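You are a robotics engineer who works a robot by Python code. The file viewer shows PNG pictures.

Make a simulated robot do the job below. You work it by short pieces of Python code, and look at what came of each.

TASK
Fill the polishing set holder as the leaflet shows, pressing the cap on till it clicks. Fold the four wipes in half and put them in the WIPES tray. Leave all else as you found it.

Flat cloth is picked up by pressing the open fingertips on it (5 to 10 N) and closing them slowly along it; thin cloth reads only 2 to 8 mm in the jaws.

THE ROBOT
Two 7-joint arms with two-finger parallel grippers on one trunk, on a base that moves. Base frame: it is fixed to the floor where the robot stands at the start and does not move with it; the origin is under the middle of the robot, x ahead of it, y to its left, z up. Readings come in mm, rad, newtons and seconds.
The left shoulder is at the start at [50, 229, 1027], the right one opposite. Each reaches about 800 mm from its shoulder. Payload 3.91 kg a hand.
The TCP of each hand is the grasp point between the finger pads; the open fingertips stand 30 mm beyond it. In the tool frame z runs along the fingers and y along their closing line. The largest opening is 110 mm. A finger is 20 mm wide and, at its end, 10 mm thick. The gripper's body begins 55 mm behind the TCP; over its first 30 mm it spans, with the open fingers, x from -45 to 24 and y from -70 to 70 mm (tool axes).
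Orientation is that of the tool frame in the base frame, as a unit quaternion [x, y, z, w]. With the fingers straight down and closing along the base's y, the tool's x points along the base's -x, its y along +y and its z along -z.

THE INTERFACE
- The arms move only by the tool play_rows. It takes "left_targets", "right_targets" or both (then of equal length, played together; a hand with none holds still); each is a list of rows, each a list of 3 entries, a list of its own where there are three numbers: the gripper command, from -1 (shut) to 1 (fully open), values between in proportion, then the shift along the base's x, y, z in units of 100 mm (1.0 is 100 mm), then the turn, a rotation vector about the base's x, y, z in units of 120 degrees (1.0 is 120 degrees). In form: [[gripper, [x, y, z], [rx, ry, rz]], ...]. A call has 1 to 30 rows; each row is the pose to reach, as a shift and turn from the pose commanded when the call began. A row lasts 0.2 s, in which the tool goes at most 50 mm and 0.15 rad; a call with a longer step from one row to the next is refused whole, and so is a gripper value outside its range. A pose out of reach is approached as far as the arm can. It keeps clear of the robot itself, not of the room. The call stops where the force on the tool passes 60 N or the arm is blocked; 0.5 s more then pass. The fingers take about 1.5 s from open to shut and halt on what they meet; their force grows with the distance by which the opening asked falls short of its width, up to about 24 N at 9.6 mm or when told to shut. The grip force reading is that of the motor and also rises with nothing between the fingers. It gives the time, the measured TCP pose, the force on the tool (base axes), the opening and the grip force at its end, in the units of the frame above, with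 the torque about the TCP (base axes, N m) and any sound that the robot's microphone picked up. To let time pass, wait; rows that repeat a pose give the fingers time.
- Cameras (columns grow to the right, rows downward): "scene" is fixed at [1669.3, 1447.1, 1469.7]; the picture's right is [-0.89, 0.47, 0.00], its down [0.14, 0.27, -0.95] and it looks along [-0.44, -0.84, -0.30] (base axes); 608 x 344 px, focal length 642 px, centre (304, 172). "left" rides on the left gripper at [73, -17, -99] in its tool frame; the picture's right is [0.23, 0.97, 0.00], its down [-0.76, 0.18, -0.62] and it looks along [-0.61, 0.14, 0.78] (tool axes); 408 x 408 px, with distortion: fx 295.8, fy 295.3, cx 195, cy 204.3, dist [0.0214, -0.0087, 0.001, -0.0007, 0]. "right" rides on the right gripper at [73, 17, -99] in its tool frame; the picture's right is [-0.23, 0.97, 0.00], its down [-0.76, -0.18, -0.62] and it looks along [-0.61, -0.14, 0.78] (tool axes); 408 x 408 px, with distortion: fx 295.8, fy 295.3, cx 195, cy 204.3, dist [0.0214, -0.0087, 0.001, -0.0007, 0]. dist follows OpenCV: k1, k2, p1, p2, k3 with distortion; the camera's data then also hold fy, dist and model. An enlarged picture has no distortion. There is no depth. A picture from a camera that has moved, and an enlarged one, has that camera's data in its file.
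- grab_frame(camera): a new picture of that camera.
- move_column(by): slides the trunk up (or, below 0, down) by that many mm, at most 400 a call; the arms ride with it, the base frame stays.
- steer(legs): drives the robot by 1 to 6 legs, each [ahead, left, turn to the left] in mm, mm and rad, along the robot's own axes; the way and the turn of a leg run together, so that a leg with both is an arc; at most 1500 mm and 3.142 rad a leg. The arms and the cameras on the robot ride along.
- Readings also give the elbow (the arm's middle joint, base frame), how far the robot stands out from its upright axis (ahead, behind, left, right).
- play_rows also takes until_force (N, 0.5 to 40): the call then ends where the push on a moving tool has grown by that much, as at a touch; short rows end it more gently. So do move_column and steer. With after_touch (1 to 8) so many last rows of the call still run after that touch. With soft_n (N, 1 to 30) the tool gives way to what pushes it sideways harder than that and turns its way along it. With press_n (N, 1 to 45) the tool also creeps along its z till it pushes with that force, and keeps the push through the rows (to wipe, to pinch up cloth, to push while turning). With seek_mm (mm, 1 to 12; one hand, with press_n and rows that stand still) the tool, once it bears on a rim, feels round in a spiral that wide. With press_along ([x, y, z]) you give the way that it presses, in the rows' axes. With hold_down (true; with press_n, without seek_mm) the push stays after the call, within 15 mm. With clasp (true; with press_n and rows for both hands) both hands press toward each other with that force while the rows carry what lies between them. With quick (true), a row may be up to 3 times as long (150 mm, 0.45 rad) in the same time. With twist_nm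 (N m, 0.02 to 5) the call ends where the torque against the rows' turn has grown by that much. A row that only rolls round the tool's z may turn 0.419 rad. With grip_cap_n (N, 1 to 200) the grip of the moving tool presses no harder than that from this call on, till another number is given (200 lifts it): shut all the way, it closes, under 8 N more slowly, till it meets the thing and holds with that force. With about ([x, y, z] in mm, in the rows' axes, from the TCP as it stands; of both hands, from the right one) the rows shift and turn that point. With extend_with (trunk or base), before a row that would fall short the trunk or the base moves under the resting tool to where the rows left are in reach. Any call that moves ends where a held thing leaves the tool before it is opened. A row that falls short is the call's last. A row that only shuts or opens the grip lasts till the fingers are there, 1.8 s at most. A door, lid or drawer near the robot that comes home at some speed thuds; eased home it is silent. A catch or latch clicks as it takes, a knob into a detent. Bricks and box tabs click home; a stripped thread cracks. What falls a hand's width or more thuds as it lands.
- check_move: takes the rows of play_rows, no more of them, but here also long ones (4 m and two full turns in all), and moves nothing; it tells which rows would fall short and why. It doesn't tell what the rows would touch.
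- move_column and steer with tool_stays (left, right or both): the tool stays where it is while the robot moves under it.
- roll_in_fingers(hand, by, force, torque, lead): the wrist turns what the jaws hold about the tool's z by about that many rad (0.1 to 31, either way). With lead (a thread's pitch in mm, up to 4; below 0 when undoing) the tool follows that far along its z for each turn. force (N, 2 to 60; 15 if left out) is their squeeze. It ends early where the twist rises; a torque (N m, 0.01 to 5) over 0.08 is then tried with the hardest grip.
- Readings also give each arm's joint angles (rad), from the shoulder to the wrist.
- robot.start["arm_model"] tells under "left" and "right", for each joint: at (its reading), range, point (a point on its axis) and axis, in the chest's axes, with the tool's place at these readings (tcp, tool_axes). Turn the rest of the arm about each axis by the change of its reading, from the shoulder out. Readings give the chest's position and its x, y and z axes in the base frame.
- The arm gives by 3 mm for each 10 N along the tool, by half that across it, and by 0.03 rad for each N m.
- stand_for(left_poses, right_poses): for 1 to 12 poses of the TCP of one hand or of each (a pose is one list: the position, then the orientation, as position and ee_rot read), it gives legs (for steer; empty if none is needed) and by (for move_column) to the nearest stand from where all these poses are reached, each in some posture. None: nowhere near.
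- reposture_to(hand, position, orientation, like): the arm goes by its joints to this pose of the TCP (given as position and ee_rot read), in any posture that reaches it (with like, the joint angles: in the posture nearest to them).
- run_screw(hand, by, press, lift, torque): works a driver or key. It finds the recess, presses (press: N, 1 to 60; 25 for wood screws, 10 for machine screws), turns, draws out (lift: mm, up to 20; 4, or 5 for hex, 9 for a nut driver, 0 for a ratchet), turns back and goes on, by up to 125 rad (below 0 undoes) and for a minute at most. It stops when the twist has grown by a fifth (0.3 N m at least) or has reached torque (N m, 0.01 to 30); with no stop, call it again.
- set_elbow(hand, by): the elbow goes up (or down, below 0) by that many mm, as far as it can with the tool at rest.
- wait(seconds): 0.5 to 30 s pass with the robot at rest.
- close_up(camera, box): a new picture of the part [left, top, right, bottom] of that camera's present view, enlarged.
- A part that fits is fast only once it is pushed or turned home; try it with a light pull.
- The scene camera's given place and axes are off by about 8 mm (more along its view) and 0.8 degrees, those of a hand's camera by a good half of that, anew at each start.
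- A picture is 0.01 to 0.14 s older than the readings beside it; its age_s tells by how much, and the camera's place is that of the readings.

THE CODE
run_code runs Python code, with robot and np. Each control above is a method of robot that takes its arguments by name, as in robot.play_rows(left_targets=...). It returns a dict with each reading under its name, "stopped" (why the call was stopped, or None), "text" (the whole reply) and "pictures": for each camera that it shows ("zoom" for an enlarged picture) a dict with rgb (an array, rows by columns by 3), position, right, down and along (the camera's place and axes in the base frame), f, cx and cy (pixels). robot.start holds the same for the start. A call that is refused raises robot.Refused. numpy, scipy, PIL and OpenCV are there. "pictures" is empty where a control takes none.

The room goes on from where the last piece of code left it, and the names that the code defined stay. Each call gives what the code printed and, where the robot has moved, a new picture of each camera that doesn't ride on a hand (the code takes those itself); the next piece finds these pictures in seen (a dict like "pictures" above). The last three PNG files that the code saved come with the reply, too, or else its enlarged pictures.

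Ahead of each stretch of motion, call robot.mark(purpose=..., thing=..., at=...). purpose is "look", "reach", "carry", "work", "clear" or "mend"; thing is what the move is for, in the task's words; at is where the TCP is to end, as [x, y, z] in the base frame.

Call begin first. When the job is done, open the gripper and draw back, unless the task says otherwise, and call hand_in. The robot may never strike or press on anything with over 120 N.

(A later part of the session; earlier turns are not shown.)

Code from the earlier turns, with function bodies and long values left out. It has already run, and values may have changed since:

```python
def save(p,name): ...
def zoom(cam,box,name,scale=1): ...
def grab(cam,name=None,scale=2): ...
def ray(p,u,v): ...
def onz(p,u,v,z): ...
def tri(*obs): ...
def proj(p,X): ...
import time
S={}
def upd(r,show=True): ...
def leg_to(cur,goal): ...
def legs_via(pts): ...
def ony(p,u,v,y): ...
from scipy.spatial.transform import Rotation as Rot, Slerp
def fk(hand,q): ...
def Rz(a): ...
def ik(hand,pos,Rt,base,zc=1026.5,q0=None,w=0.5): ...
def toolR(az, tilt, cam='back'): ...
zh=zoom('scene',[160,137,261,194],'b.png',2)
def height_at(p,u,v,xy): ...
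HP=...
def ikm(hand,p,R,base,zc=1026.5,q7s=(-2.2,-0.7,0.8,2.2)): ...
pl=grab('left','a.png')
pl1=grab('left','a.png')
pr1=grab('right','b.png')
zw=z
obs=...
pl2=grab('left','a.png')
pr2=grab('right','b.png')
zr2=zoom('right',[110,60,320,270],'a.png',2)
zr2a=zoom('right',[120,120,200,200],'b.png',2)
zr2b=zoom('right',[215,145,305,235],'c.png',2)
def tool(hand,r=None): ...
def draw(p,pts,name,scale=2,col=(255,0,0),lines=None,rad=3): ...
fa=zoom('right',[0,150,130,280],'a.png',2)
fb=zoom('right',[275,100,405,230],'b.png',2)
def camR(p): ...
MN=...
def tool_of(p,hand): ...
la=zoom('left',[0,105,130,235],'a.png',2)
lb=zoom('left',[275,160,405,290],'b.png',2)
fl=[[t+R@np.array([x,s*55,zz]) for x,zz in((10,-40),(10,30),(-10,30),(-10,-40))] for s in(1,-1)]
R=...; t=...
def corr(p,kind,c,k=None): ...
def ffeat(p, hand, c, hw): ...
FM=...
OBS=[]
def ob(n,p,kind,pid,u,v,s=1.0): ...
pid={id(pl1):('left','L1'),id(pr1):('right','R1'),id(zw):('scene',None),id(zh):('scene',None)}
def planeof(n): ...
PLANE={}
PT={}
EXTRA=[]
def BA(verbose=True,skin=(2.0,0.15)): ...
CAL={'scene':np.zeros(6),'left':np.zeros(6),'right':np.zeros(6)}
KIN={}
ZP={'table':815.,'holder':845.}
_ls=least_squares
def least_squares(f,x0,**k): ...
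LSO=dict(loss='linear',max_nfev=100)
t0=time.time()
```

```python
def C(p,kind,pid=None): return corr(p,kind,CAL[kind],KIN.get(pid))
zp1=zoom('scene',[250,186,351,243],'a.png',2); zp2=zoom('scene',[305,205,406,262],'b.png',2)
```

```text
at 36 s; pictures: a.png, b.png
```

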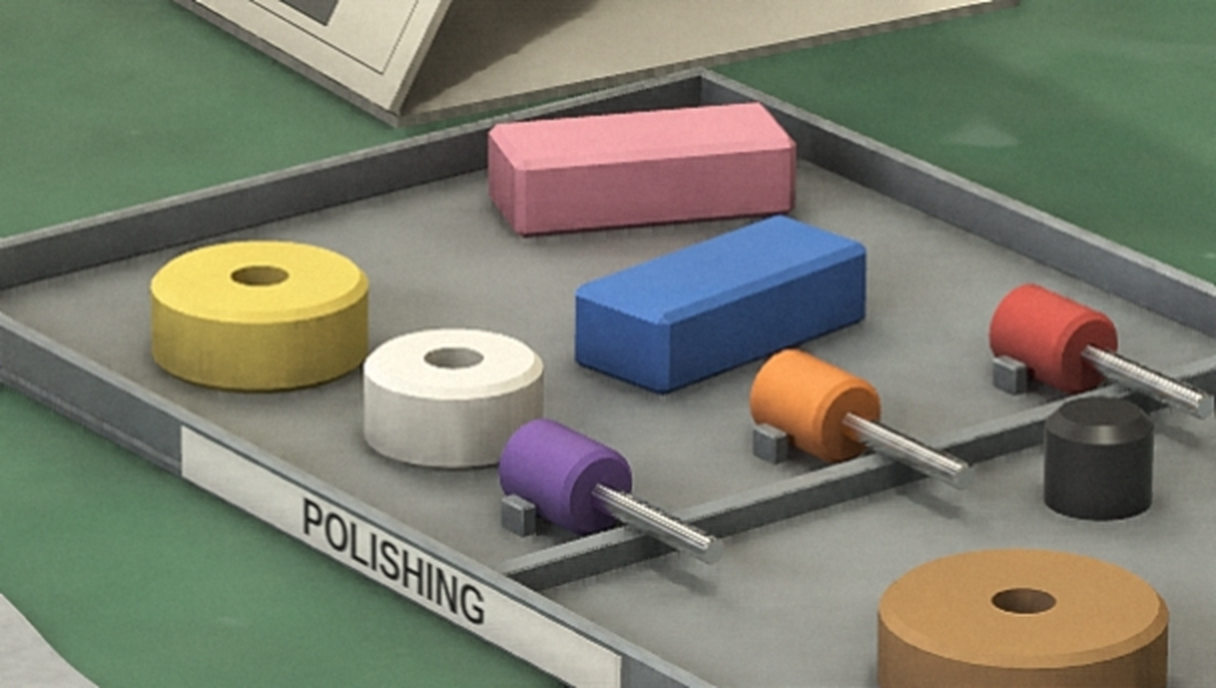

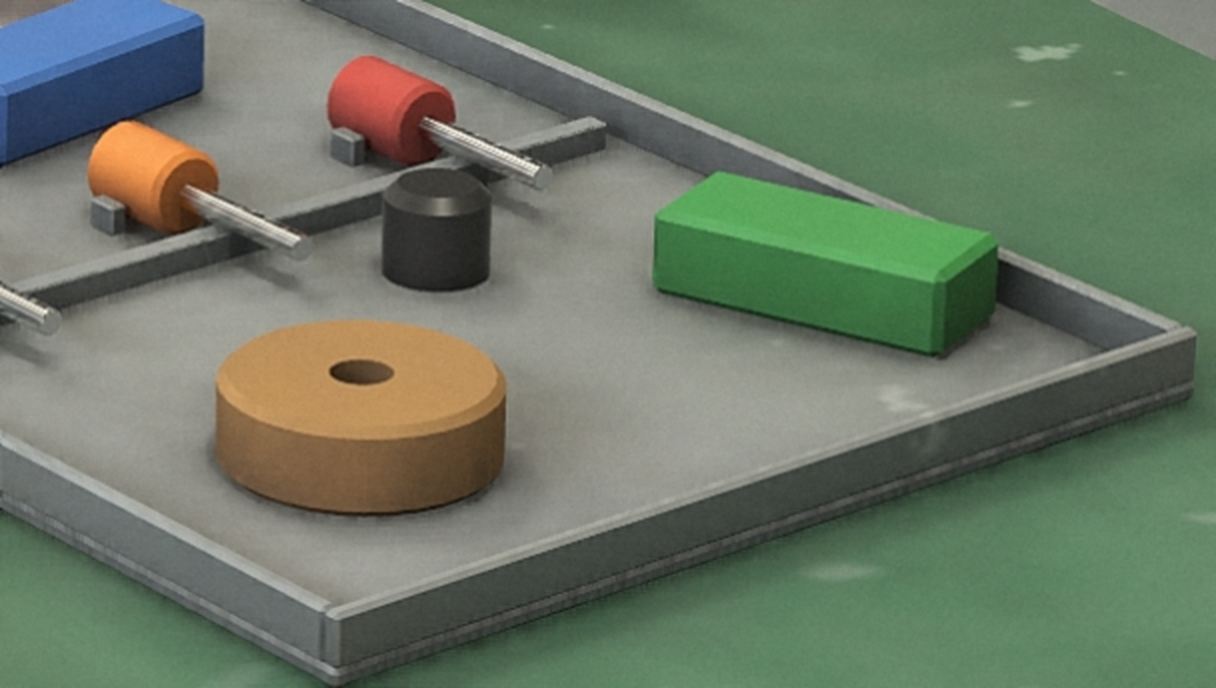

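```python
zt=824.3; zf=zt+3
q1=C(zp1,'scene'); q2=C(zp2,'scene')
def cyl(q,cu,cv,ul,ur,vb):
    # top centre (cu,cv), left/right silhouette columns, bottom front row
    best=None
    for h in np.arange(12,30,0.1):
        c=onz(q,cu/2,cv/2,zf+h); d=np.linalg.norm(onz(q,ul/2,cv/2,zf+h)-onz(q,ur/2,cv/2,zf+h))
        w=(np.array(q['position'])-c); w[2]=0; w/=np.linalg.norm(w); b=c+w*d/2; b[2]=zf
        e=abs(proj(q,b)[0,1]*2-vb)
        if best is None or e<best[0]: best=(e,c,d,h)
    return best[1:]
print('yellow',cyl(q1,260,275.5,151,369,389)); print('white',cyl(q1,454,357,364,544,467)); print('brown',cyl(q2,361.5,372,216,507,512)); print('cap',cyl(q2,436,183,382,491,290))
print('hole',np.linalg.norm(onz(q2,329/2,372/2,zf+18)-onz(q2,394/2,372/2,zf+18)))
for n,q,pts in(('pink',q1,[(490,205),(523,236),(794,209)]),('blue',q1,[(576,362),(666,393),(865,317)]),('green',q2,[(654,289),(940,355),(996,313)])):
    W=[onz(q,u/2,v/2,zf) for u,v in pts]; print(n,W,np.linalg.norm(W[0]-W[1]),np.linalg.norm(W[2]-W[1]))
for n,pts in(('purple',[(600,492),(713,548)]),('orange',[(849,422),(961,474)]),('red',[(1086,353),(1203,403)])):
    W=[onz(q1,u/2,v/2,zf+11) for u,v in pts]; print(n,W,np.linalg.norm(W[0]-W[1]))

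CMD={}
def sync(hand): CMD[hand]=[*tool(hand),S[hand+'_gripper_width']]
for hh in('left','right'): sync(hh); CMD[hh][2]=110.
def gcmd(w): return float(np.clip(w/55-1,-1,1))
def rv(A,B): return Rot.from_matrix(B@A.T).as_rotvec()
def path(hand,wps,v=42,w=0.135,blend=40,ease=True,start=None):
    """wps: list of (pos,R or None,width or None). Returns sampled poses, corners rounded."""
    P=[list(start or CMD[hand])]
    for p,R,g in wps: P.append([np.array(P[-1][0] if p is None else p,float),P[-1][1] if R is None else R,P[-1][2] if g is None else g])
    D=[]
    def mix(a,b,s): return [a[0]+(b[0]-a[0])*s,Rot.from_rotvec(rv(a[1],b[1])*s).as_matrix()@a[1],a[2]+(b[2]-a[2])*s]
    def dist(a,b): return max(np.linalg.norm(b[0]-a[0])/v,np.linalg.norm(rv(a[1],b[1]))/w,abs(b[2]-a[2])/16,1e-6)
    n=len(P)-1; L=[dist(P[i],P[i+1]) for i in range(n)]
    fr=[min(0.5,blend/max(np.linalg.norm(P[i+1][0]-P[i][0]),1e-3)) for i in range(n)]
    for i in range(n):
        a=fr[i] if i>0 else 0; b=1-fr[i] if i<n-1 else 1
        for s in np.linspace(a,b,40): D.append(mix(P[i],P[i+1],s))
        if i<n-1:
            A=mix(P[i],P[i+1],b); B=mix(P[i+1],P[i+2],fr[i+1])
            for s in np.linspace(0,1,20)[1:-1]: D.append(mix(mix(A,P[i+1],s),mix(P[i+1],B,s),s))
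    cum=np.r_[0,np.cumsum([dist(D[i],D[i+1]) for i in range(len(D)-1)])]; T=cum[-1]
    N=max(1,int(np.ceil(T+(1.0 if ease and T>1.2 else 0)-1e-6)))
    wt=np.ones(N)
    if ease and N>=3: wt[0]=0.55; wt[-1]=0.45
    ss=np.cumsum(wt)/wt.sum()*T; out=[]
    for s in ss:
        j=min(np.searchsorted(cum,s),len(D)-1); j=max(j,1); out.append(mix(D[j-1],D[j],float(np.clip((s-cum[j-1])/(cum[j]-cum[j-1]),0,1))))
    out[-1]=P[-1]; return out
def torows(hand,poses):
    p0,R0,_=CMD[hand]; rows=[]; prev=np.zeros(3)
    for p,R,g in poses:
        r=rv(R0,R); n=np.linalg.norm(r)
        if n>1e-6:
            alt=r*(n-2*np.pi)/n
            if np.linalg.norm(alt-prev)<np.linalg.norm(r-prev): r=alt
        prev=r; rows.append([gcmd(g),((p-p0)/100).round(5).tolist(),(r/np.radians(120)).round(5).tolist()])
    return rows
def check(hand,poses):
    return robot.check_move(**{hand+'_targets':torows(hand,poses)})['text']
def play(hand,poses,show=True,**k):
    r=robot.play_rows(**{hand+'_targets':torows(hand,poses)},**k); upd(r,False)
    if r['stopped'] or any(x in k for x in('press_n','soft_n','after_touch')):
        g=poses[-1][2]; sync(hand); CMD[hand][2]=g
    else: CMD[hand]=[poses[-1][0].copy(),poses[-1][1],poses[-1][2]]
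    if show:
        t,R=tool(hand); print('t',r['time_s'],'n',len(poses),'stop:',r['stopped'],'|',hand,t,'err',t-poses[-1][0],np.degrees(rv(poses[-1][1],R)),'F',r[hand+'_force'],'w',r[hand+'_gripper_width'],'gf',r[hand+'_grip_force'],'q',np.round(r[hand+'_joint angles'],2).tolist(),'elb',r[hand+'_elbow'],'chest',r['chest position'])
        ex=[l for l in r['text'].split('\n') if not l.startswith(('left_','right_','time_s','trunk tr','robot x','stands out','chest'))]
        if ex: print('   ',' / '.join(ex))
    return r
def go(hand,wps,show=True,v=42,w=0.135,blend=40,**k):
    ps_=path(hand,wps,v=v,w=w,blend=blend)
    for i in range(0,len(ps_),30):
        r=play(hand,ps_[i:i+30],show,**k)
        if r['stopped']: break
    return r
pp=path('right',[([960,150,990],toolR(168,12),None)]); print(len(pp)); print(check('right',pp))
pp=path('right',[([960,150,990],toolR(168,12),None),([905,190,853],None,None)]); print(len(pp)); print(check('right',pp))
```

```text
yellow (array([971.2, -57.2, 845.3]), np.float64(49.76184819210635), np.float64(17.99999999999998))
white (array([954.9,   9.3, 845.5]), np.float64(39.972480966535144), np.float64(18.199999999999978))
brown (array([912.3, 185.5, 845.3]), np.float64(59.837097597929244), np.float64(17.99999999999998))
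cap (array([847. , 106.9, 847.5]), np.float64(23.758415508893638), np.float64(20.19999999999997))
hole 13.365673366044875
pink [array([ 880.9, -119.2,  827.3]), array([883.6, -96.5, 827.3]), array([816.9, -83.6, 827.3])] 22.922773607564146 67.98059810205596
blue [array([910.5, -17.3, 827.3]), array([901.3,   9.1, 827.3]), array([837.5, -12.4, 827.3])] 27.921468100991877 67.31052286556503
green [array([810.3, 138.4, 827.3]), array([775.9, 197.2, 827.3]), array([751.8, 183.4, 827.3])] 68.08749689798415 27.749701072878754
purple [array([954.5,  78.5, 838.3]), array([947.7, 117. , 838.3])] 39.068906775056476
orange [array([886.9,  67.4, 838.3]), array([880.2, 104.9, 838.3])] 38.088050438184766
red [array([818.6,  55. , 838.3]), array([811.3,  93.1, 838.3])] 38.77010297922388
15
right hand would fall short: row 8, 9, 10, 11, 12, 13, 14, 15 (row 8: joint 1, 6 at its end (1 is at the shoulder); short by 19.0 mm and 0.017 rad; another posture of the arm reaches the last pose; with extend_with the robot looks for a place from which the rows are in reach)
19
right hand would fall short: row 8, 9, 10, 11, 12, 13, 14, 15, 16, 17, 18, 19 (row 8: joint 1, 6 at its end (1 is at the shoulder); short by 10.0 mm and 0.017 rad; another posture of the arm reaches the last pose; with extend_with the robot looks for a place from which the rows are in reach)
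at 36 s; pictures: scene
```

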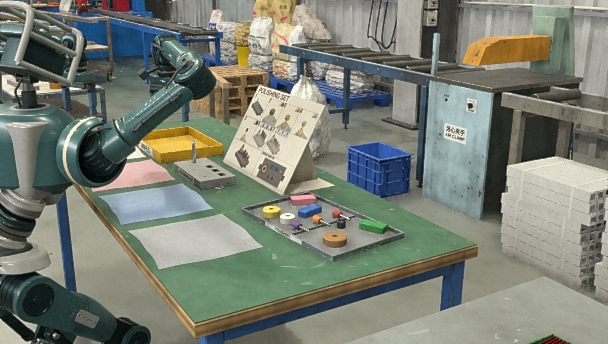

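```python
def chk(hand,wps):
    poses=[];last=CMD[hand]
    for p,R,g in wps:
        last=[np.array(p,float),last[1] if R is None else R,110]; poses.append(last)
    return robot.check_move(**{hand+'_targets':torows(hand,poses)})['text'][:330]
for az,tl in((168,12),(150,12),(140,15),(150,20),(180,10),(150,0)):
    R=toolR(az,tl)
    print(az,tl,'direct',chk('right',[([930,175,950],R,0),([908,190,853],R,0)]))
    print(az,tl,'arc',chk('right',[([980,-200,1000],toolR(190,tl),0),([930,175,950],R,0),([908,190,853],R,0)]))
```

```text
168 12 direct right hand would fall short: row 1, 2 (row 1: joint 1, 6 at its end (1 is at the shoulder); short by 297.0 mm and 0.367 rad; another posture of the arm reaches the last pose; with extend_with the robot looks for a place from which the rows are in reach)
168 12 arc right hand would fall short: row 2, 3 (row 2: joint 7 at its end (1 is at the shoulder); short by 45.0 mm and 0.052 rad; another posture of the arm reaches the last pose; with extend_with the robot looks for a place from which the rows are in reach)
150 12 direct right hand would fall short: row 1, 2 (row 1: joint 1, 6 at its end (1 is at the shoulder); short by 298.0 mm and 0.506 rad; another posture of the arm reaches the last pose; with extend_with the robot looks for a place from which the rows are in reach)
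150 12 arc every row is in reach
140 15 direct right hand would fall short: row 1, 2 (row 1: joint 1, 6 at its end (1 is at the shoulder); short by 300.0 mm and 0.593 rad; another posture of the arm reaches the last pose; with extend_with the robot looks for a place from which the rows are in reach)
140 15 arc every row is in reach
150 20 direct right hand would fall short: row 1 (row 1: joint 1, 6 at its end (1 is at the shoulder); short by 298.0 mm and 0.524 rad; another posture of the arm reaches the last pose; with extend_with the robot looks for a place from which the rows are in reach)
150 20 arc every row is in reach
180 10 direct right hand would fall short: row 1, 2 (row 1: joint 1, 6 at its end (1 is at the shoulder); short by 297.0 mm and 0.244 rad; another posture of the arm reaches the last pose; with extend_with the robot looks for a place from which the rows are in reach)
180 10 arc right hand would fall short: row 2, 3 (row 2: joint 7 at its end (1 is at the shoulder); short by 114.0 mm and 0.052 rad; another posture of the arm reaches the last pose; with extend_with the robot looks for a place from which the rows are in reach)
150 0 direct right hand would fall short: row 1, 2 (row 1: joint 1, 6 at its end (1 is at the shoulder); short by 298.0 mm and 0.489 rad; another posture of the arm reaches the last pose; with extend_with the robot looks for a place from which the rows are in reach)
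150 0 arc right hand would fall short: row 3 (row 3: joint 7 at its end (1 is at the shoulder); short by 23.0 mm and 0.0 rad; another posture of the arm reaches the last pose; with extend_with the robot looks for a place from which the rows are in reach)
at 36 s; pictures: scene
```

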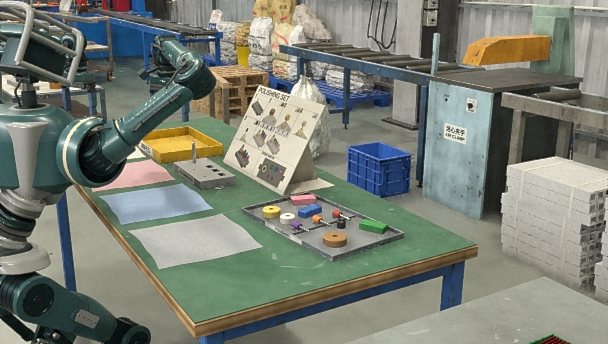

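```python
T=12
mid=([985,-200,1000],toolR(185,T),0)
spH=([1025,-553,1000],toolR(215,T),0); spL=([1025,-553,875],toolR(215,T),0)
def seq(*w): print(chk('right',list(w)))
br=[([930,175,950],toolR(148,T),0),([915,183,853],None,0),([915,183,930],None,0)]
seq(mid,*br,mid,spH,spL,spH)
for az in(150,165,180):
  print(az)
  seq(spH,([985,-200,990],toolR(az+20,T),0),([980,-60,930],toolR(az,T),0),([975,-58,853],None,0),([975,-58,930],None,0),spH)
  seq(spH,([985,-200,990],toolR(az+20,T),0),([960,5,930],toolR(az,T),0),([958,8,853],None,0),([958,8,930],None,0),mid,spH)
  seq(spH,mid,([870,100,930],toolR(az,15),0),([852,105,857],None,0),([860,105,930],None,0),mid,spH)
```

```text
every row is in reach
150
every row is in reach
every row is in reach
every row is in reach
165
every row is in reach
every row is in reach
every row is in reach
180
every row is in reach
every row is in reach
right hand would fall short: row 3, 4, 5, 6 (row 3: joint 7 at its end (1 is at the shoulder); short by 44.0 mm and 0.017 rad; another posture of the arm reaches the last pose; with extend_with the robot looks for a place from which the rows are in reach)
at 36 s; pictures: scene
```

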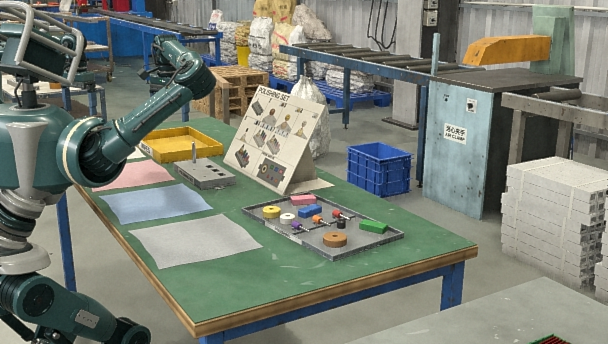

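```python
Rb=toolR(148,12)
wp=[([975,-190,1005],toolR(185,12),None),([925,178,945],Rb,84)]
pp=path('right',wp,blend=150); txt=check('right',pp); print(txt)
if txt.startswith('every'):
    robot.mark(purpose='reach',thing='brown wheel',at=[908,188,853])
    go('right',wp,blend=150)
    pr3=grab('right','a.png')
    zs=zoom('scene',[270,130,420,260],'b.png',2)
```

```text
every row is in reach
t 40.9 n 17 stop: None | right [924.5 178.1 944.7] err [-0.5  0.1 -0.3] [-0.   0.2  0. ] F [-0.1, 0.3, -0.2] w 85.0 gf 0.0 q [2.28, 1.59, -1.83, 0.96, -1.92, 1.72, -2.77] elb [1235.0, 91.1, 1032.0] chest [1553.4, -348.9, 1026.6]
    right joints allow a turn about the tool's z of: [5.76, -0.175] / stops so far: 1
at 41 s; pictures: scene, a.png, b.png
```

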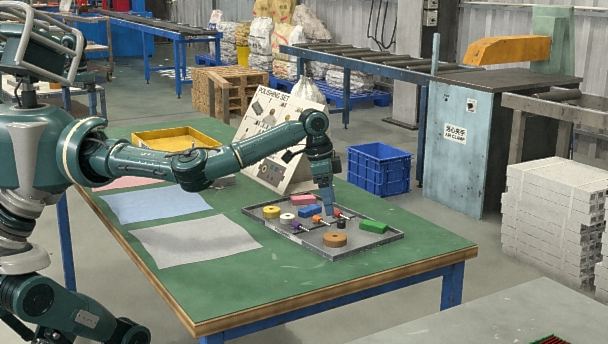

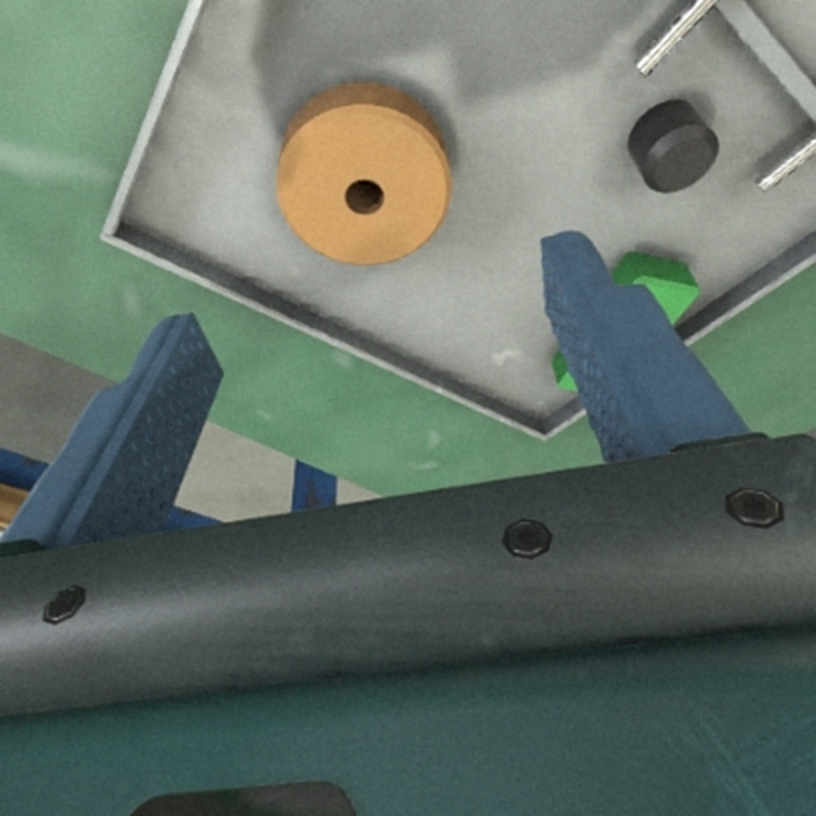

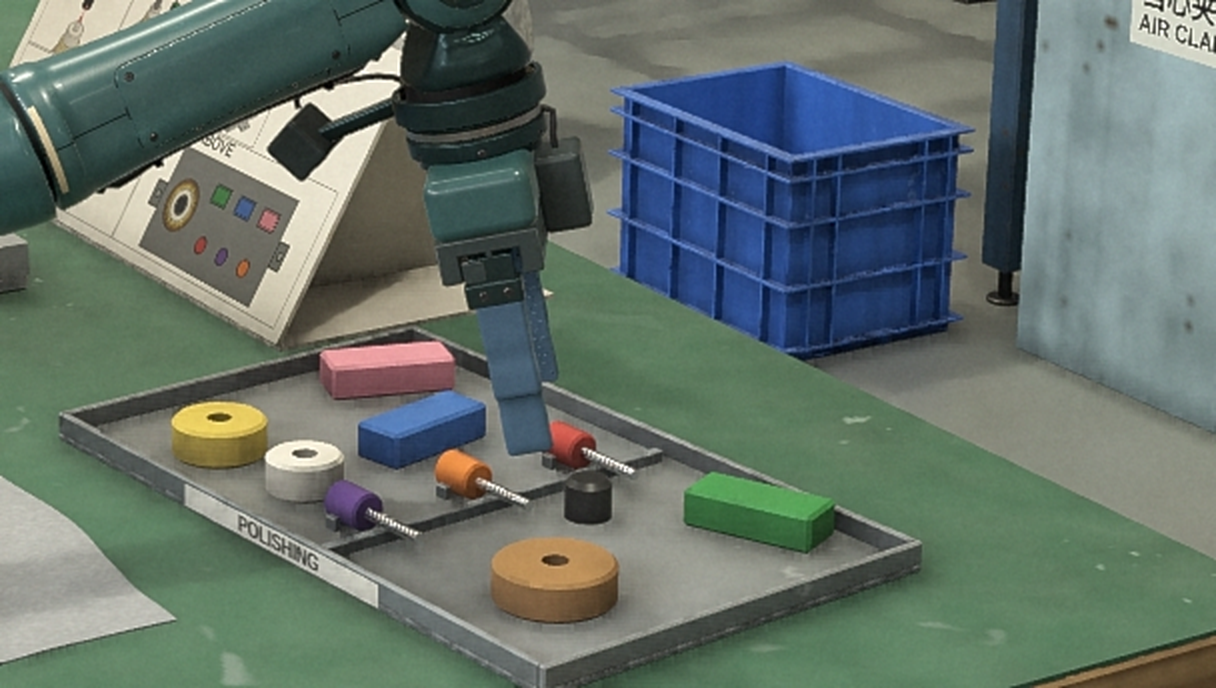

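```python
z3a=zoom('right',[125,30,240,145],'a.png',2); z3b=zoom('right',[258,0,408,150],'b.png',2)
z3s=zoom('scene',[290,180,391,237],'c.png',2)
```

```text
at 41 s; pictures: a.png, b.png, c.png
```

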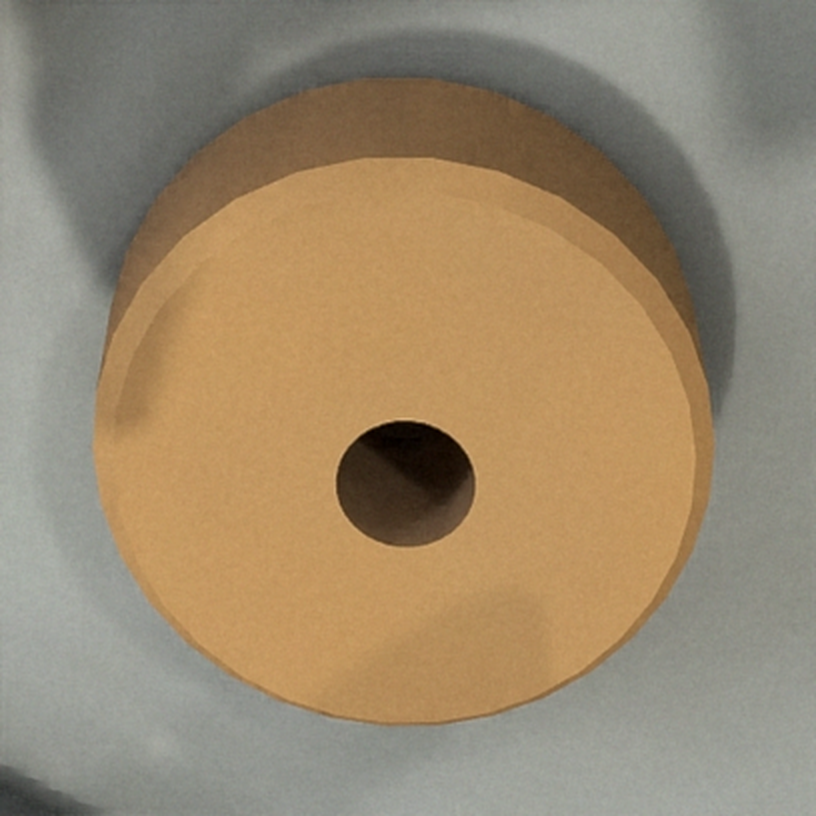

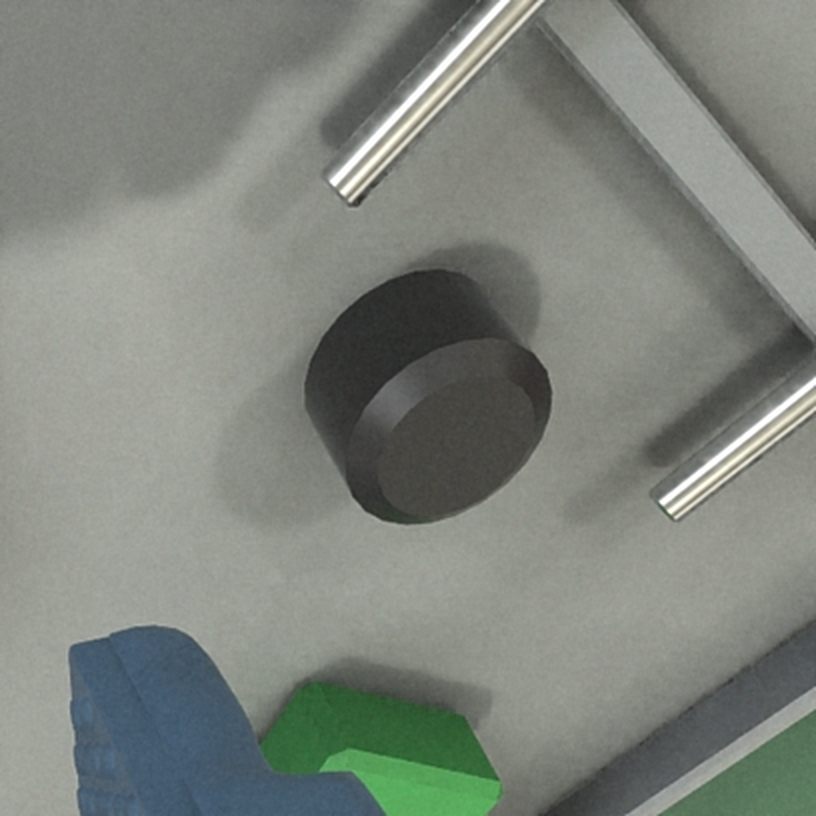

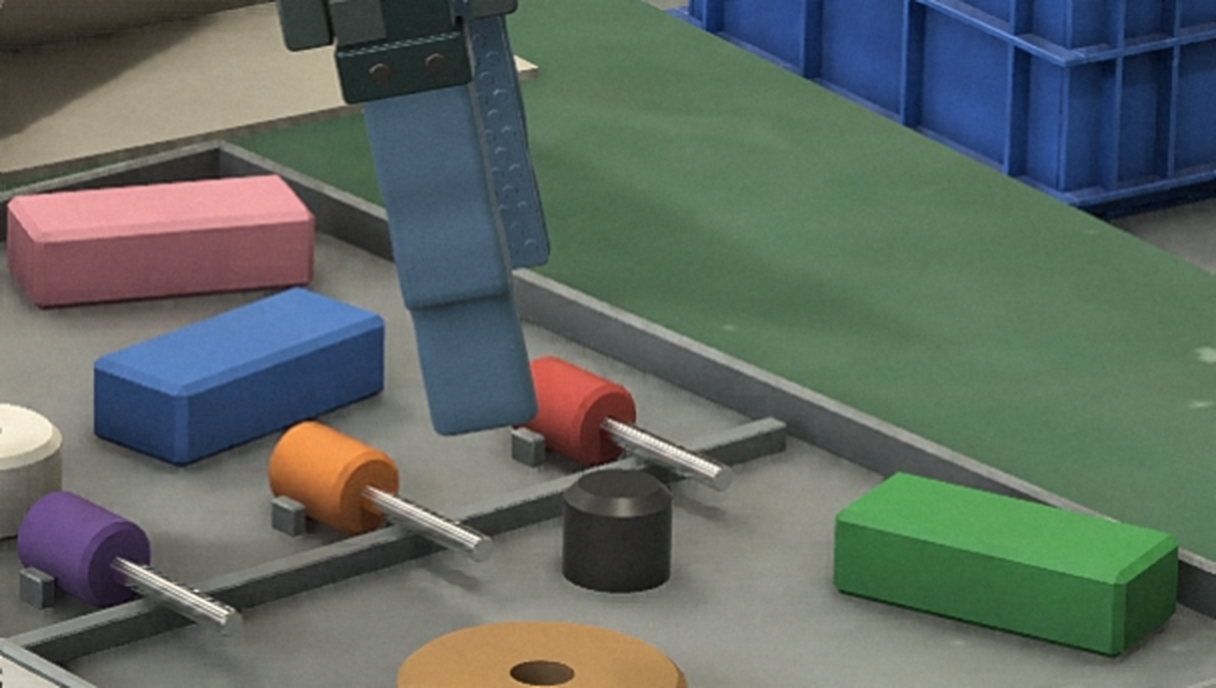

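```python
from scipy.ndimage import map_coordinates, gaussian_filter
def edgefit(q,model,x0,prior=None,ranges=(10,5,3,2),name=None,polar=None):
    """model(x)-> list of polylines (N,3); snaps them to colour edges."""
    im=np.stack([gaussian_filter(np.asarray(q['rgb'],float)[...,c],0.8) for c in range(3)],-1); H,W=im.shape[:2]
    x=np.array(x0,float)
    for rg in ranges:
        Ls=[proj(q,L) for L in model(x)]; uv=np.concatenate(Ls)
        tn=np.concatenate([np.gradient(L,axis=0) for L in Ls]); tn/=np.linalg.norm(tn,axis=1)[:,None]; nr=np.stack([-tn[:,1],tn[:,0]],1)
        s=np.arange(-rg,rg+0.01,0.25); pts=uv[:,None]+s[None,:,None]*nr[:,None]
        prof=np.mean([np.stack([map_coordinates(im[...,c],[(pts+o*tn[:,None])[...,1]-0.5,(pts+o*tn[:,None])[...,0]-0.5],order=1,mode='nearest') for c in range(3)],-1) for o in(-2,-1,0,1,2)],0)
        g=np.linalg.norm(np.gradient(prof,0.25,axis=1),axis=-1); g=gaussian_filter(g,(0,1.5)); j=g.argmax(1); st=g.max(1)
        tg=uv+s[j][:,None]*nr; ok=(st>1.5)&(j>0)&(j<len(s)-1)&(uv[:,0]>2)&(uv[:,0]<W-2)&(uv[:,1]>2)&(uv[:,1]<H-2)
        def f(x):
            e=((np.concatenate([proj(q,L) for L in model(x)])-tg)*nr).sum(1)[ok]
            return np.r_[e,prior(x) if prior else []]
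        sol=_ls(f,x,loss='soft_l1',f_scale=0.4,x_scale='jac'); x=sol.x
    e=sol.fun[:ok.sum()]
    print('fit',np.round(x,2).tolist(),'n',int(ok.sum()),'/',len(ok),'med',round(float(np.median(np.abs(e))),2))
    if name: draw(q,[],name,lines=model(x))
    return x
def circ(c,r,a0=0,a1=360,n=40,R=np.eye(3)):
    a=np.radians(np.linspace(a0,a1,n)); return np.asarray(c)+np.stack([r*np.cos(a),r*np.sin(a),0*a],1)@R.T
def seg(a,b,n=10,m=0.12): return np.linspace(np.asarray(a,float),np.asarray(b,float),200)[int(200*m):int(200*(1-m)):max(1,int(200*(1-2*m)/n))]
def azto(q,c): d=np.asarray(q['position'])-c; return np.degrees(np.arctan2(d[1],d[0]))
q=C(z3a,'right'); c0=onz(q,406/2,483/2,845.3); print(c0); a=azto(q,c0)
def mw(x): c=x[:3]; return [circ(c,x[3]),circ(c-[0,0,x[4]],30*0.998),circ(c-[0,0,18],30*0.998,a-60,a+60,20)]
xb=edgefit(q,mw,[*c0,6.7,1.5],name='a.png')
q=C(z3b,'right'); print('cap',onz(q,456/2,447/2,847.5),tri((q,456/2,447/2),(q2,436/2,183/2)),'brown',tri((C(z3a,'right'),406/2,483/2),(q2,361.5/2,372/2)))
t,R=tool('right'); w=S['right_gripper_width']/2
fl=[[t+R@np.array([x,s*w,zz]) for x,zz in((10,-40),(10,30),(-10,30),(-10,-40))] for s in(1,-1)]
draw(C(z3s,'scene'),[],'b.png',lines=fl)
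```

```text
[911.9 189.3 845.3]
fit [910.59, 190.5, 842.86, 6.7, 2.07] n 100 / 100 med 0.28
cap [845.2 108.2 847.5] (array([847. , 108.1, 848.5]), [0.8351794212304731, 0.8351794212305232]) brown (array([913.3, 188.3, 846.9]), [0.7145107258876282, 0.7145107258876936])
at 41 s; pictures: a.png, b.png
```

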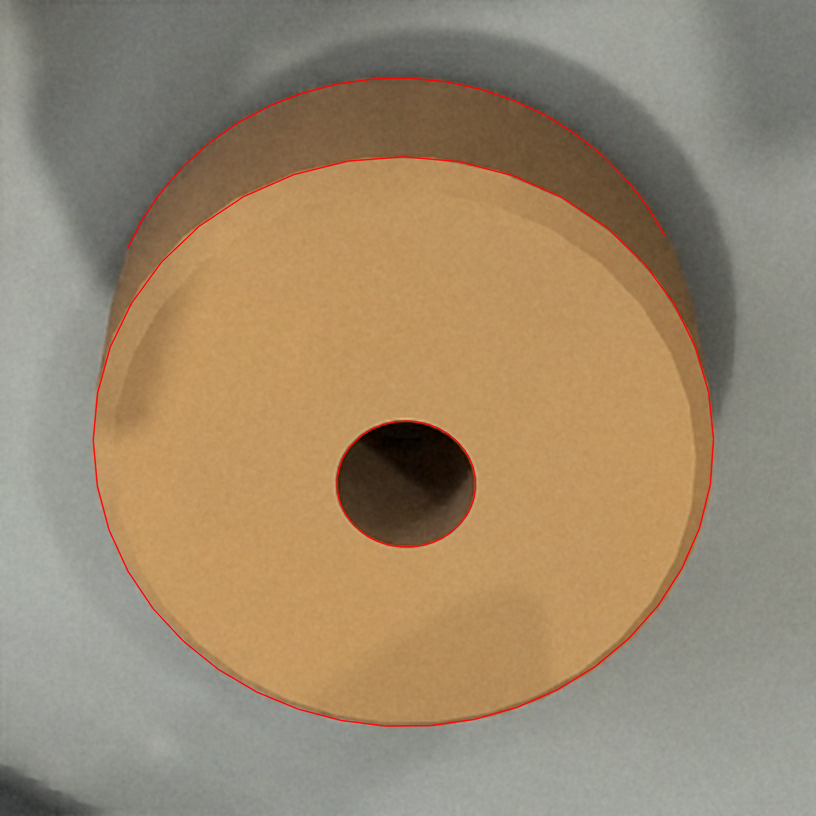

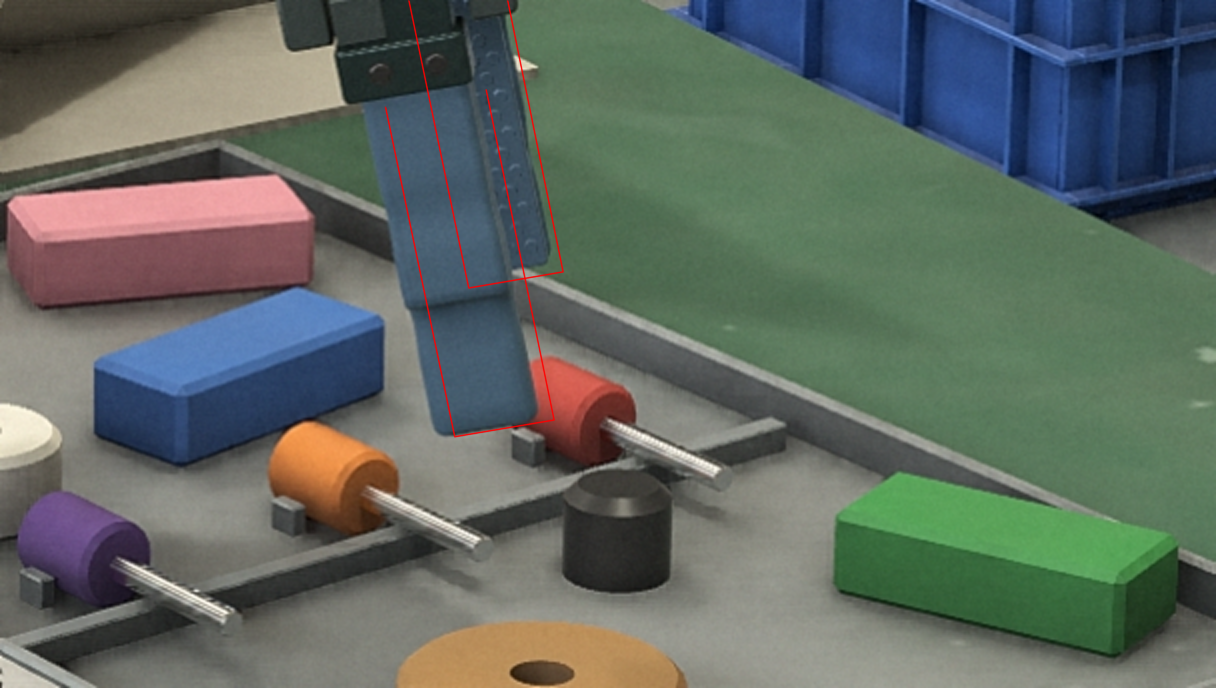

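```python
def grip(hand,wd,n=1,**k):
    p,R,_=CMD[hand]; return play(hand,[[p,R,wd]]*n,**k)
def tcp_for(G,R,d=21,x=0): return np.asarray(G,float)-R@np.array([x,0,d])
G=np.array([xb[0],xb[1],xb[2]-4]); tg=tcp_for(G,Rb); print(tg)
robot.mark(purpose='reach',thing='brown wheel',at=tg.tolist())
pp=path('right',[(tg+[0,0,35],None,None),(tg,None,None)],v=32,blend=25); pp+=[[tg,Rb,0.]]
txt=check('right',pp); print(txt)
if txt.startswith('every'):
    play('right',pp)
    pr4=grab('right','a.png'); z4=zoom('right',[110,70,280,240],'b.png',2); zs=zoom('scene',[290,200,391,257],'c.png',2)
```

```text
[914.3 188.2 859.4]
every row is in reach
t 43.2 n 5 stop: None | right [914.4 187.8 859.5] err [ 0.1 -0.4  0.1] [ 0.1  0.  -0.1] F [-0.3, 0.2, -0.1] w 59.0 gf 24.3 q [2.08, 1.61, -1.96, 0.92, -1.73, 1.45, -2.76] elb [1239.0, 93.1, 1022.9] chest [1553.5, -348.9, 1026.6]
    right joints allow a turn about the tool's z of: [5.76, -0.175] / stops so far: 1
at 43 s; pictures: scene, a.png, b.png, c.png
```

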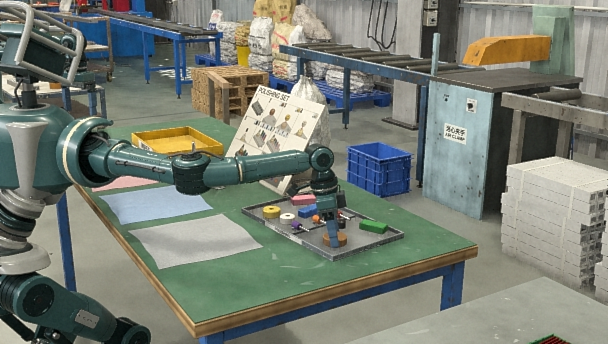

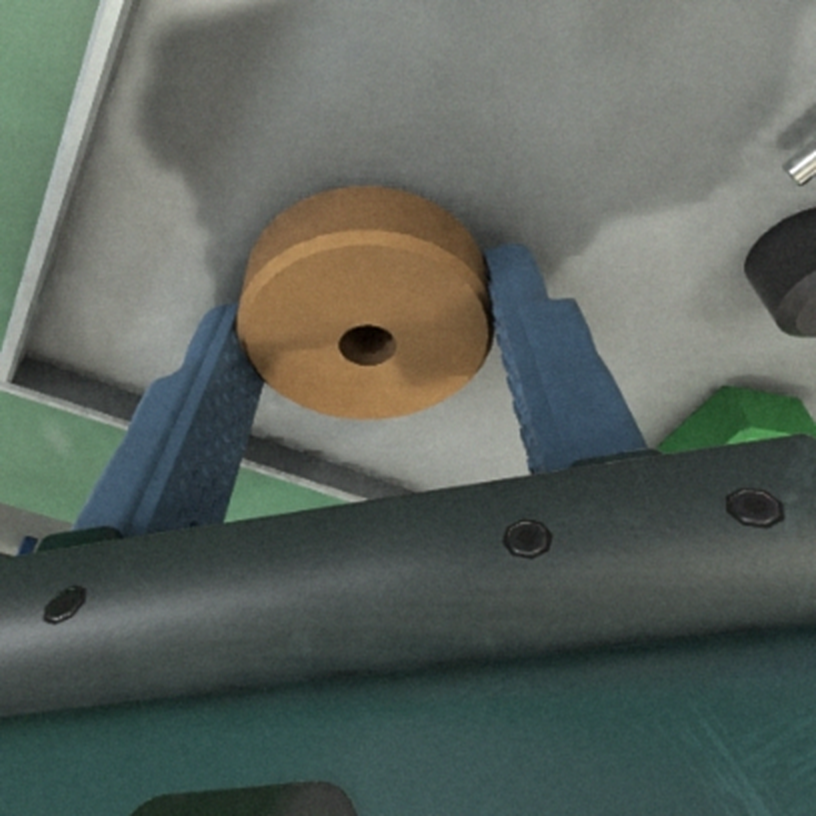

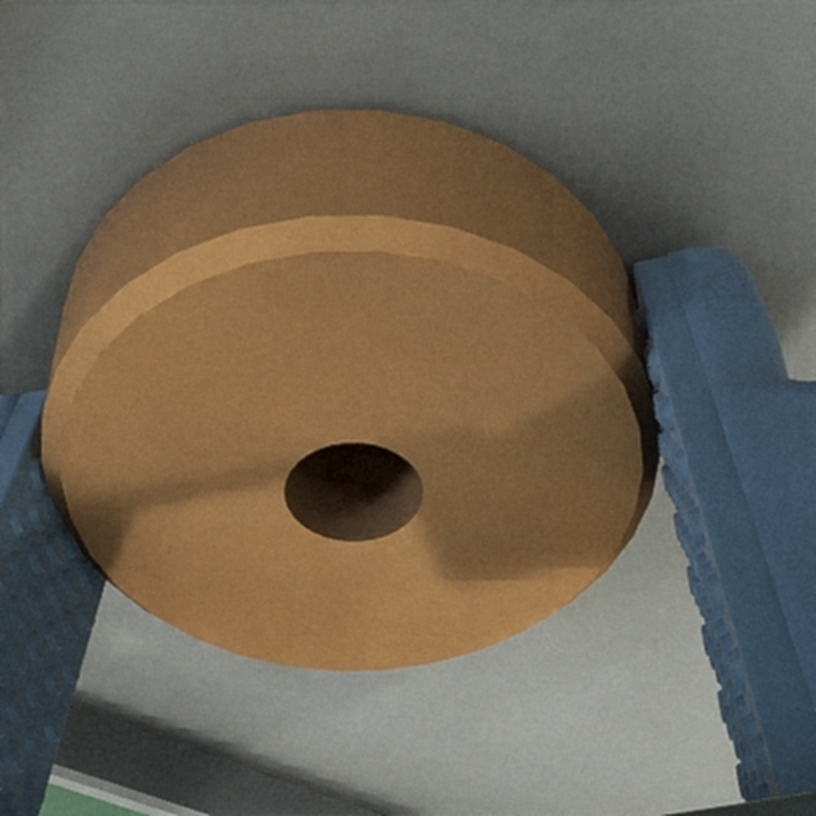

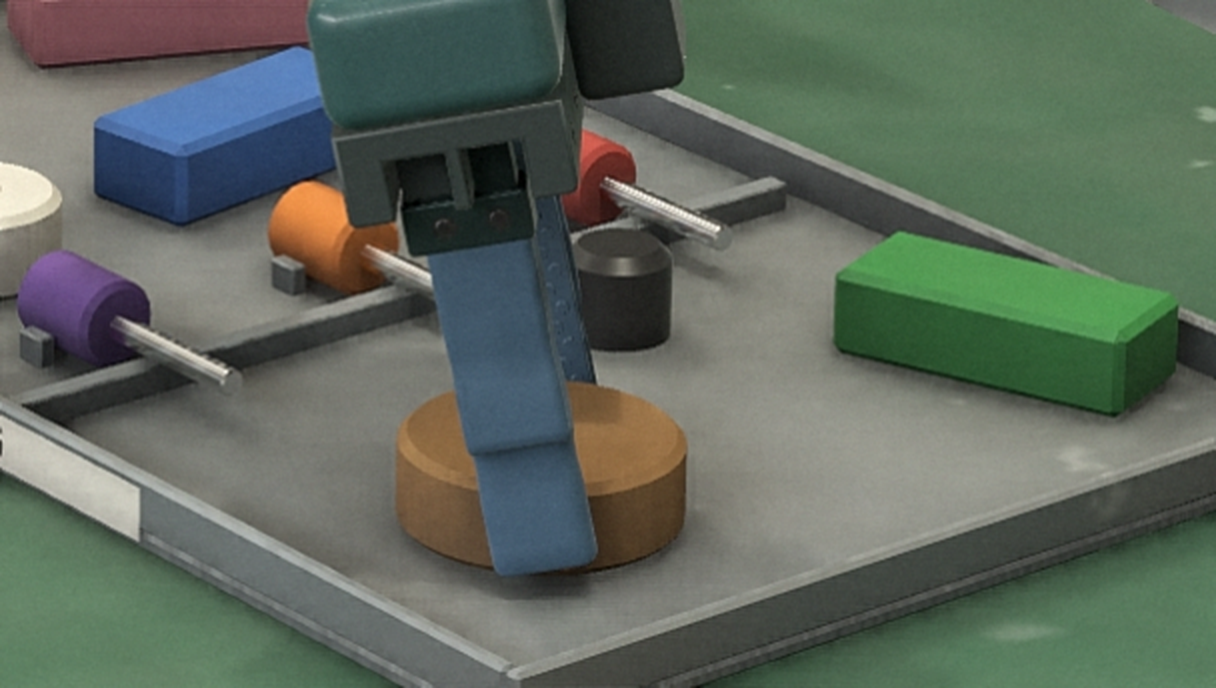

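```python
def fit_wheel(zz,r,guess,name=None,tiltfree=False):
    q=C(zz,'right'); a=azto(q,guess)
    def m(x):
        c=x[:3]; R=Rot.from_rotvec([x[3],x[4],0]).as_matrix(); u=R[:,2]
        return [circ(c,6.7,R=R),circ(c-2.05*u,r*0.998,a-70,a+70,24,R),circ(c,(r-2.05)*0.998,a+140,a+220,14,R),circ(c-18*u,r*0.998,a-55,a+55,20,R)]
    x=edgefit(q,m,[*guess,0,0],prior=lambda x:x[3:5]/(0.05 if tiltfree else 0.002),name=name,ranges=(8,4,2,2))
    t,R=tool('right'); print(' in tool',R.T@(x[:3]-t),'tilt deg',np.degrees(x[3:5]).round(2).tolist())
    return x
x=fit_wheel(z4,30,xb[:3],tiltfree=True)
t,R=tool('right'); held=R.T@(x[:3]-t)
Rs=toolR(215,12); sp=PT['spT'].copy()
tg=sp+[0,0,60+18]-Rs@held; print(tg)
wp=[(CMD['right'][0]+[6,-4,85],None,None),([980,-200,1010],toolR(185,12),None),(tg,Rs,None)]
pp=path('right',wp,blend=120); txt=check('right',pp); print(txt)
if txt.startswith('every'):
    robot.mark(purpose='carry',thing='brown wheel',at=(tg-[0,0,133]).tolist())
    go('right',wp,blend=120)
    pr5=grab('right','a.png'); zs=zoom('scene',[130,105,260,178],'c.png',2)
```

```text
fit [910.95, 191.11, 843.5, -0.01, 0.01] n 97 / 98 med 0.01
 in tool [-1.2 -0.9 16.6] tilt deg [-0.76, 0.53]
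[1027.4 -553.2 1019.2]
every row is in reach
t 48.6 n 21 stop: None | right [1027.  -552.3 1019.2] err [-0.4  0.9 -0. ] [-0.1  0.1 -0.2] F [-0.4, 0.0, -1.0] w 59.0 gf 24.0 q [2.02, 0.31, -1.72, 1.22, -1.32, 1.56, -2.34] elb [1123.9, -240.2, 1156.0] chest [1553.4, -348.9, 1026.5]
    right joints allow a turn about the tool's z of: [5.585, -0.524] / stops so far: 1
at 49 s; pictures: scene, a.png, c.png
```

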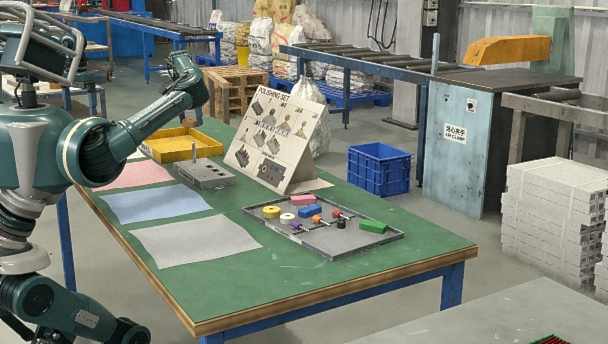

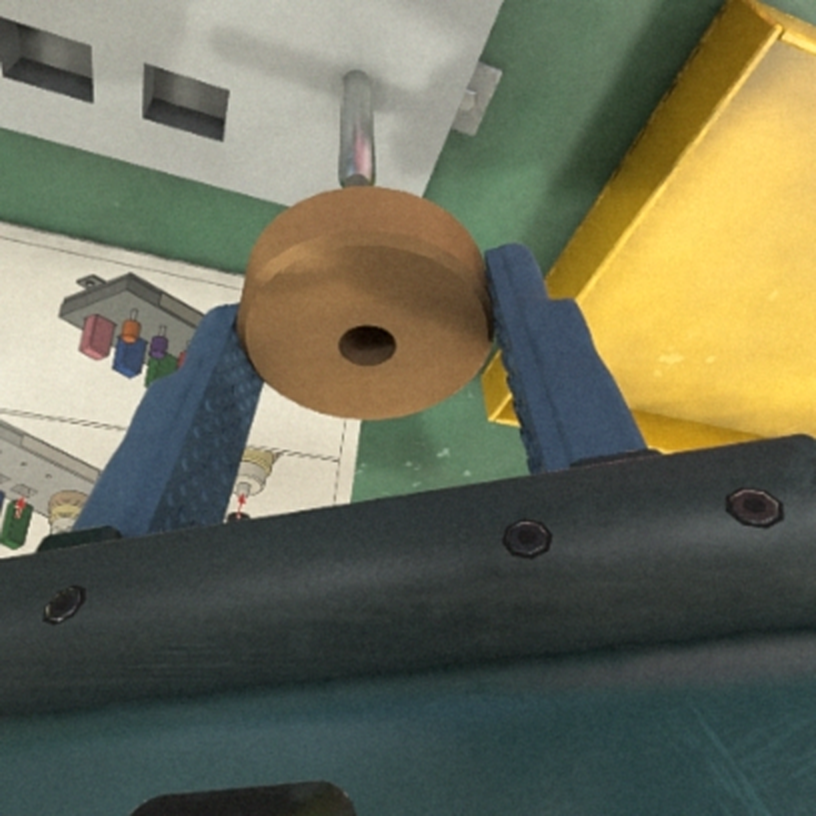

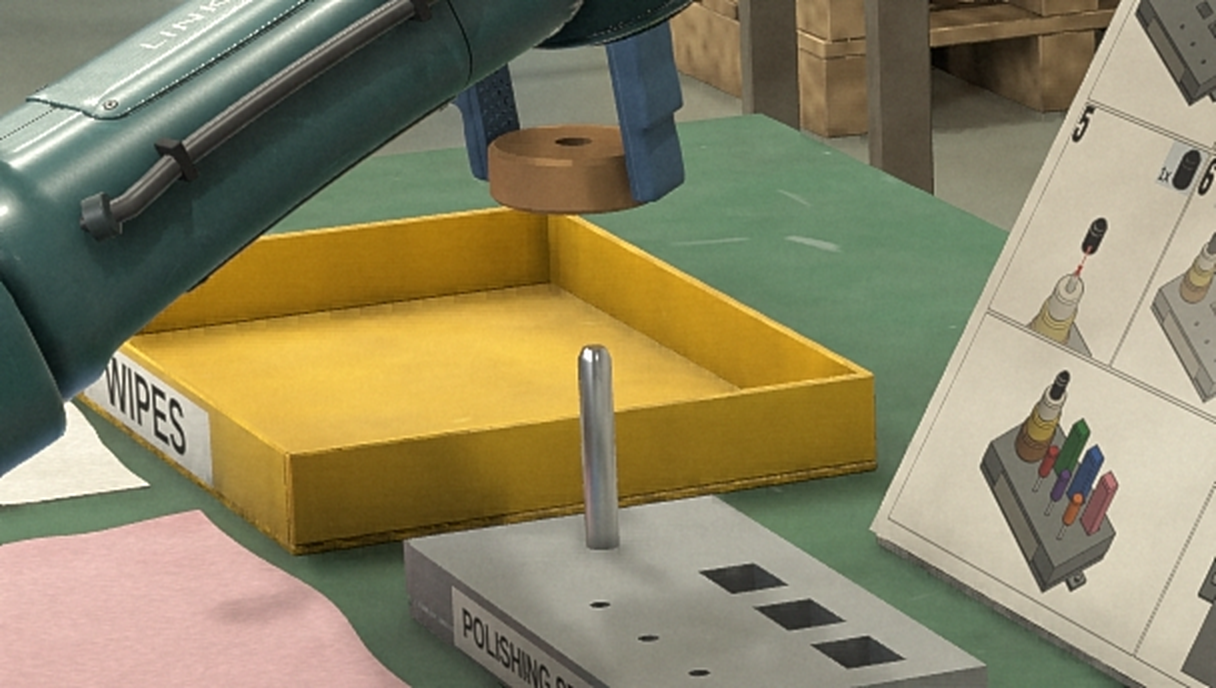

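```python
d=np.mean([PT['s3'+k]-PT['s1'+k] for k in 'abcd']+[PT['r3']-PT['r1'],(PT['cBR']-PT['cBL']),(PT['cFR']-PT['cFL'])],0); HY=np.arctan2(d[1],d[0])-np.pi/2; print(np.degrees(HY))
RH=Rz(HY)
for n in HP: print(n,RH.T@(PT[n]-PT['sp']),end='; ')
z5=zoom('right',[0,0,260,260],'a.png',2); z5b=zoom('right',[135,20,220,105],'b.png',2); z5w=zoom('right',[110,70,280,240],'tmp.png',2)
x=fit_wheel(z5w,30,tool('right')[0]+tool('right')[1]@held,tiltfree=True)
z5s=zoom('scene',[145,110,246,167],'c.png',2)
import os; os.remove('tmp.png')
```

```text
2.919521448126438
cFR [ 59.6 197.3  -0. ]; cBR [-59.2 196.8   0. ]; cBL [-59.3 -40.1   0. ]; cFL [ 60.1 -40.2   0. ]; sp [0. 0. 0.]; r1 [28.2 68.1  0. ]; r2 [ 28.4 113.    0. ]; r3 [ 28.2 157.9   0. ]; s1a [-17.2  47.4  -0. ]; s1b [-38.4  46.9  -0. ]; s1c [-38.2  78.5   0. ]; s1d [-16.9  79.1   0. ]; s2a [-17.   97.5  -0. ]; s2b [-38.1  97.1  -0. ]; s2c [-38.1 128.4   0. ]; s2d [-16.8 128.7   0. ]; s3a [-17.1 147.2  -0. ]; s3b [-38.1 146.8  -0. ]; s3c [-38.2 178.2   0. ]; s3d [-16.8 178.2   0. ]; fit [1022.73, -554.57, 1003.64, -0.02, -0.01] n 94 / 98 med 0.01
 in tool [-1.4 -0.6 16.2] tilt deg [-1.09, -0.4]
at 49 s; pictures: a.png, b.png, c.png
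```

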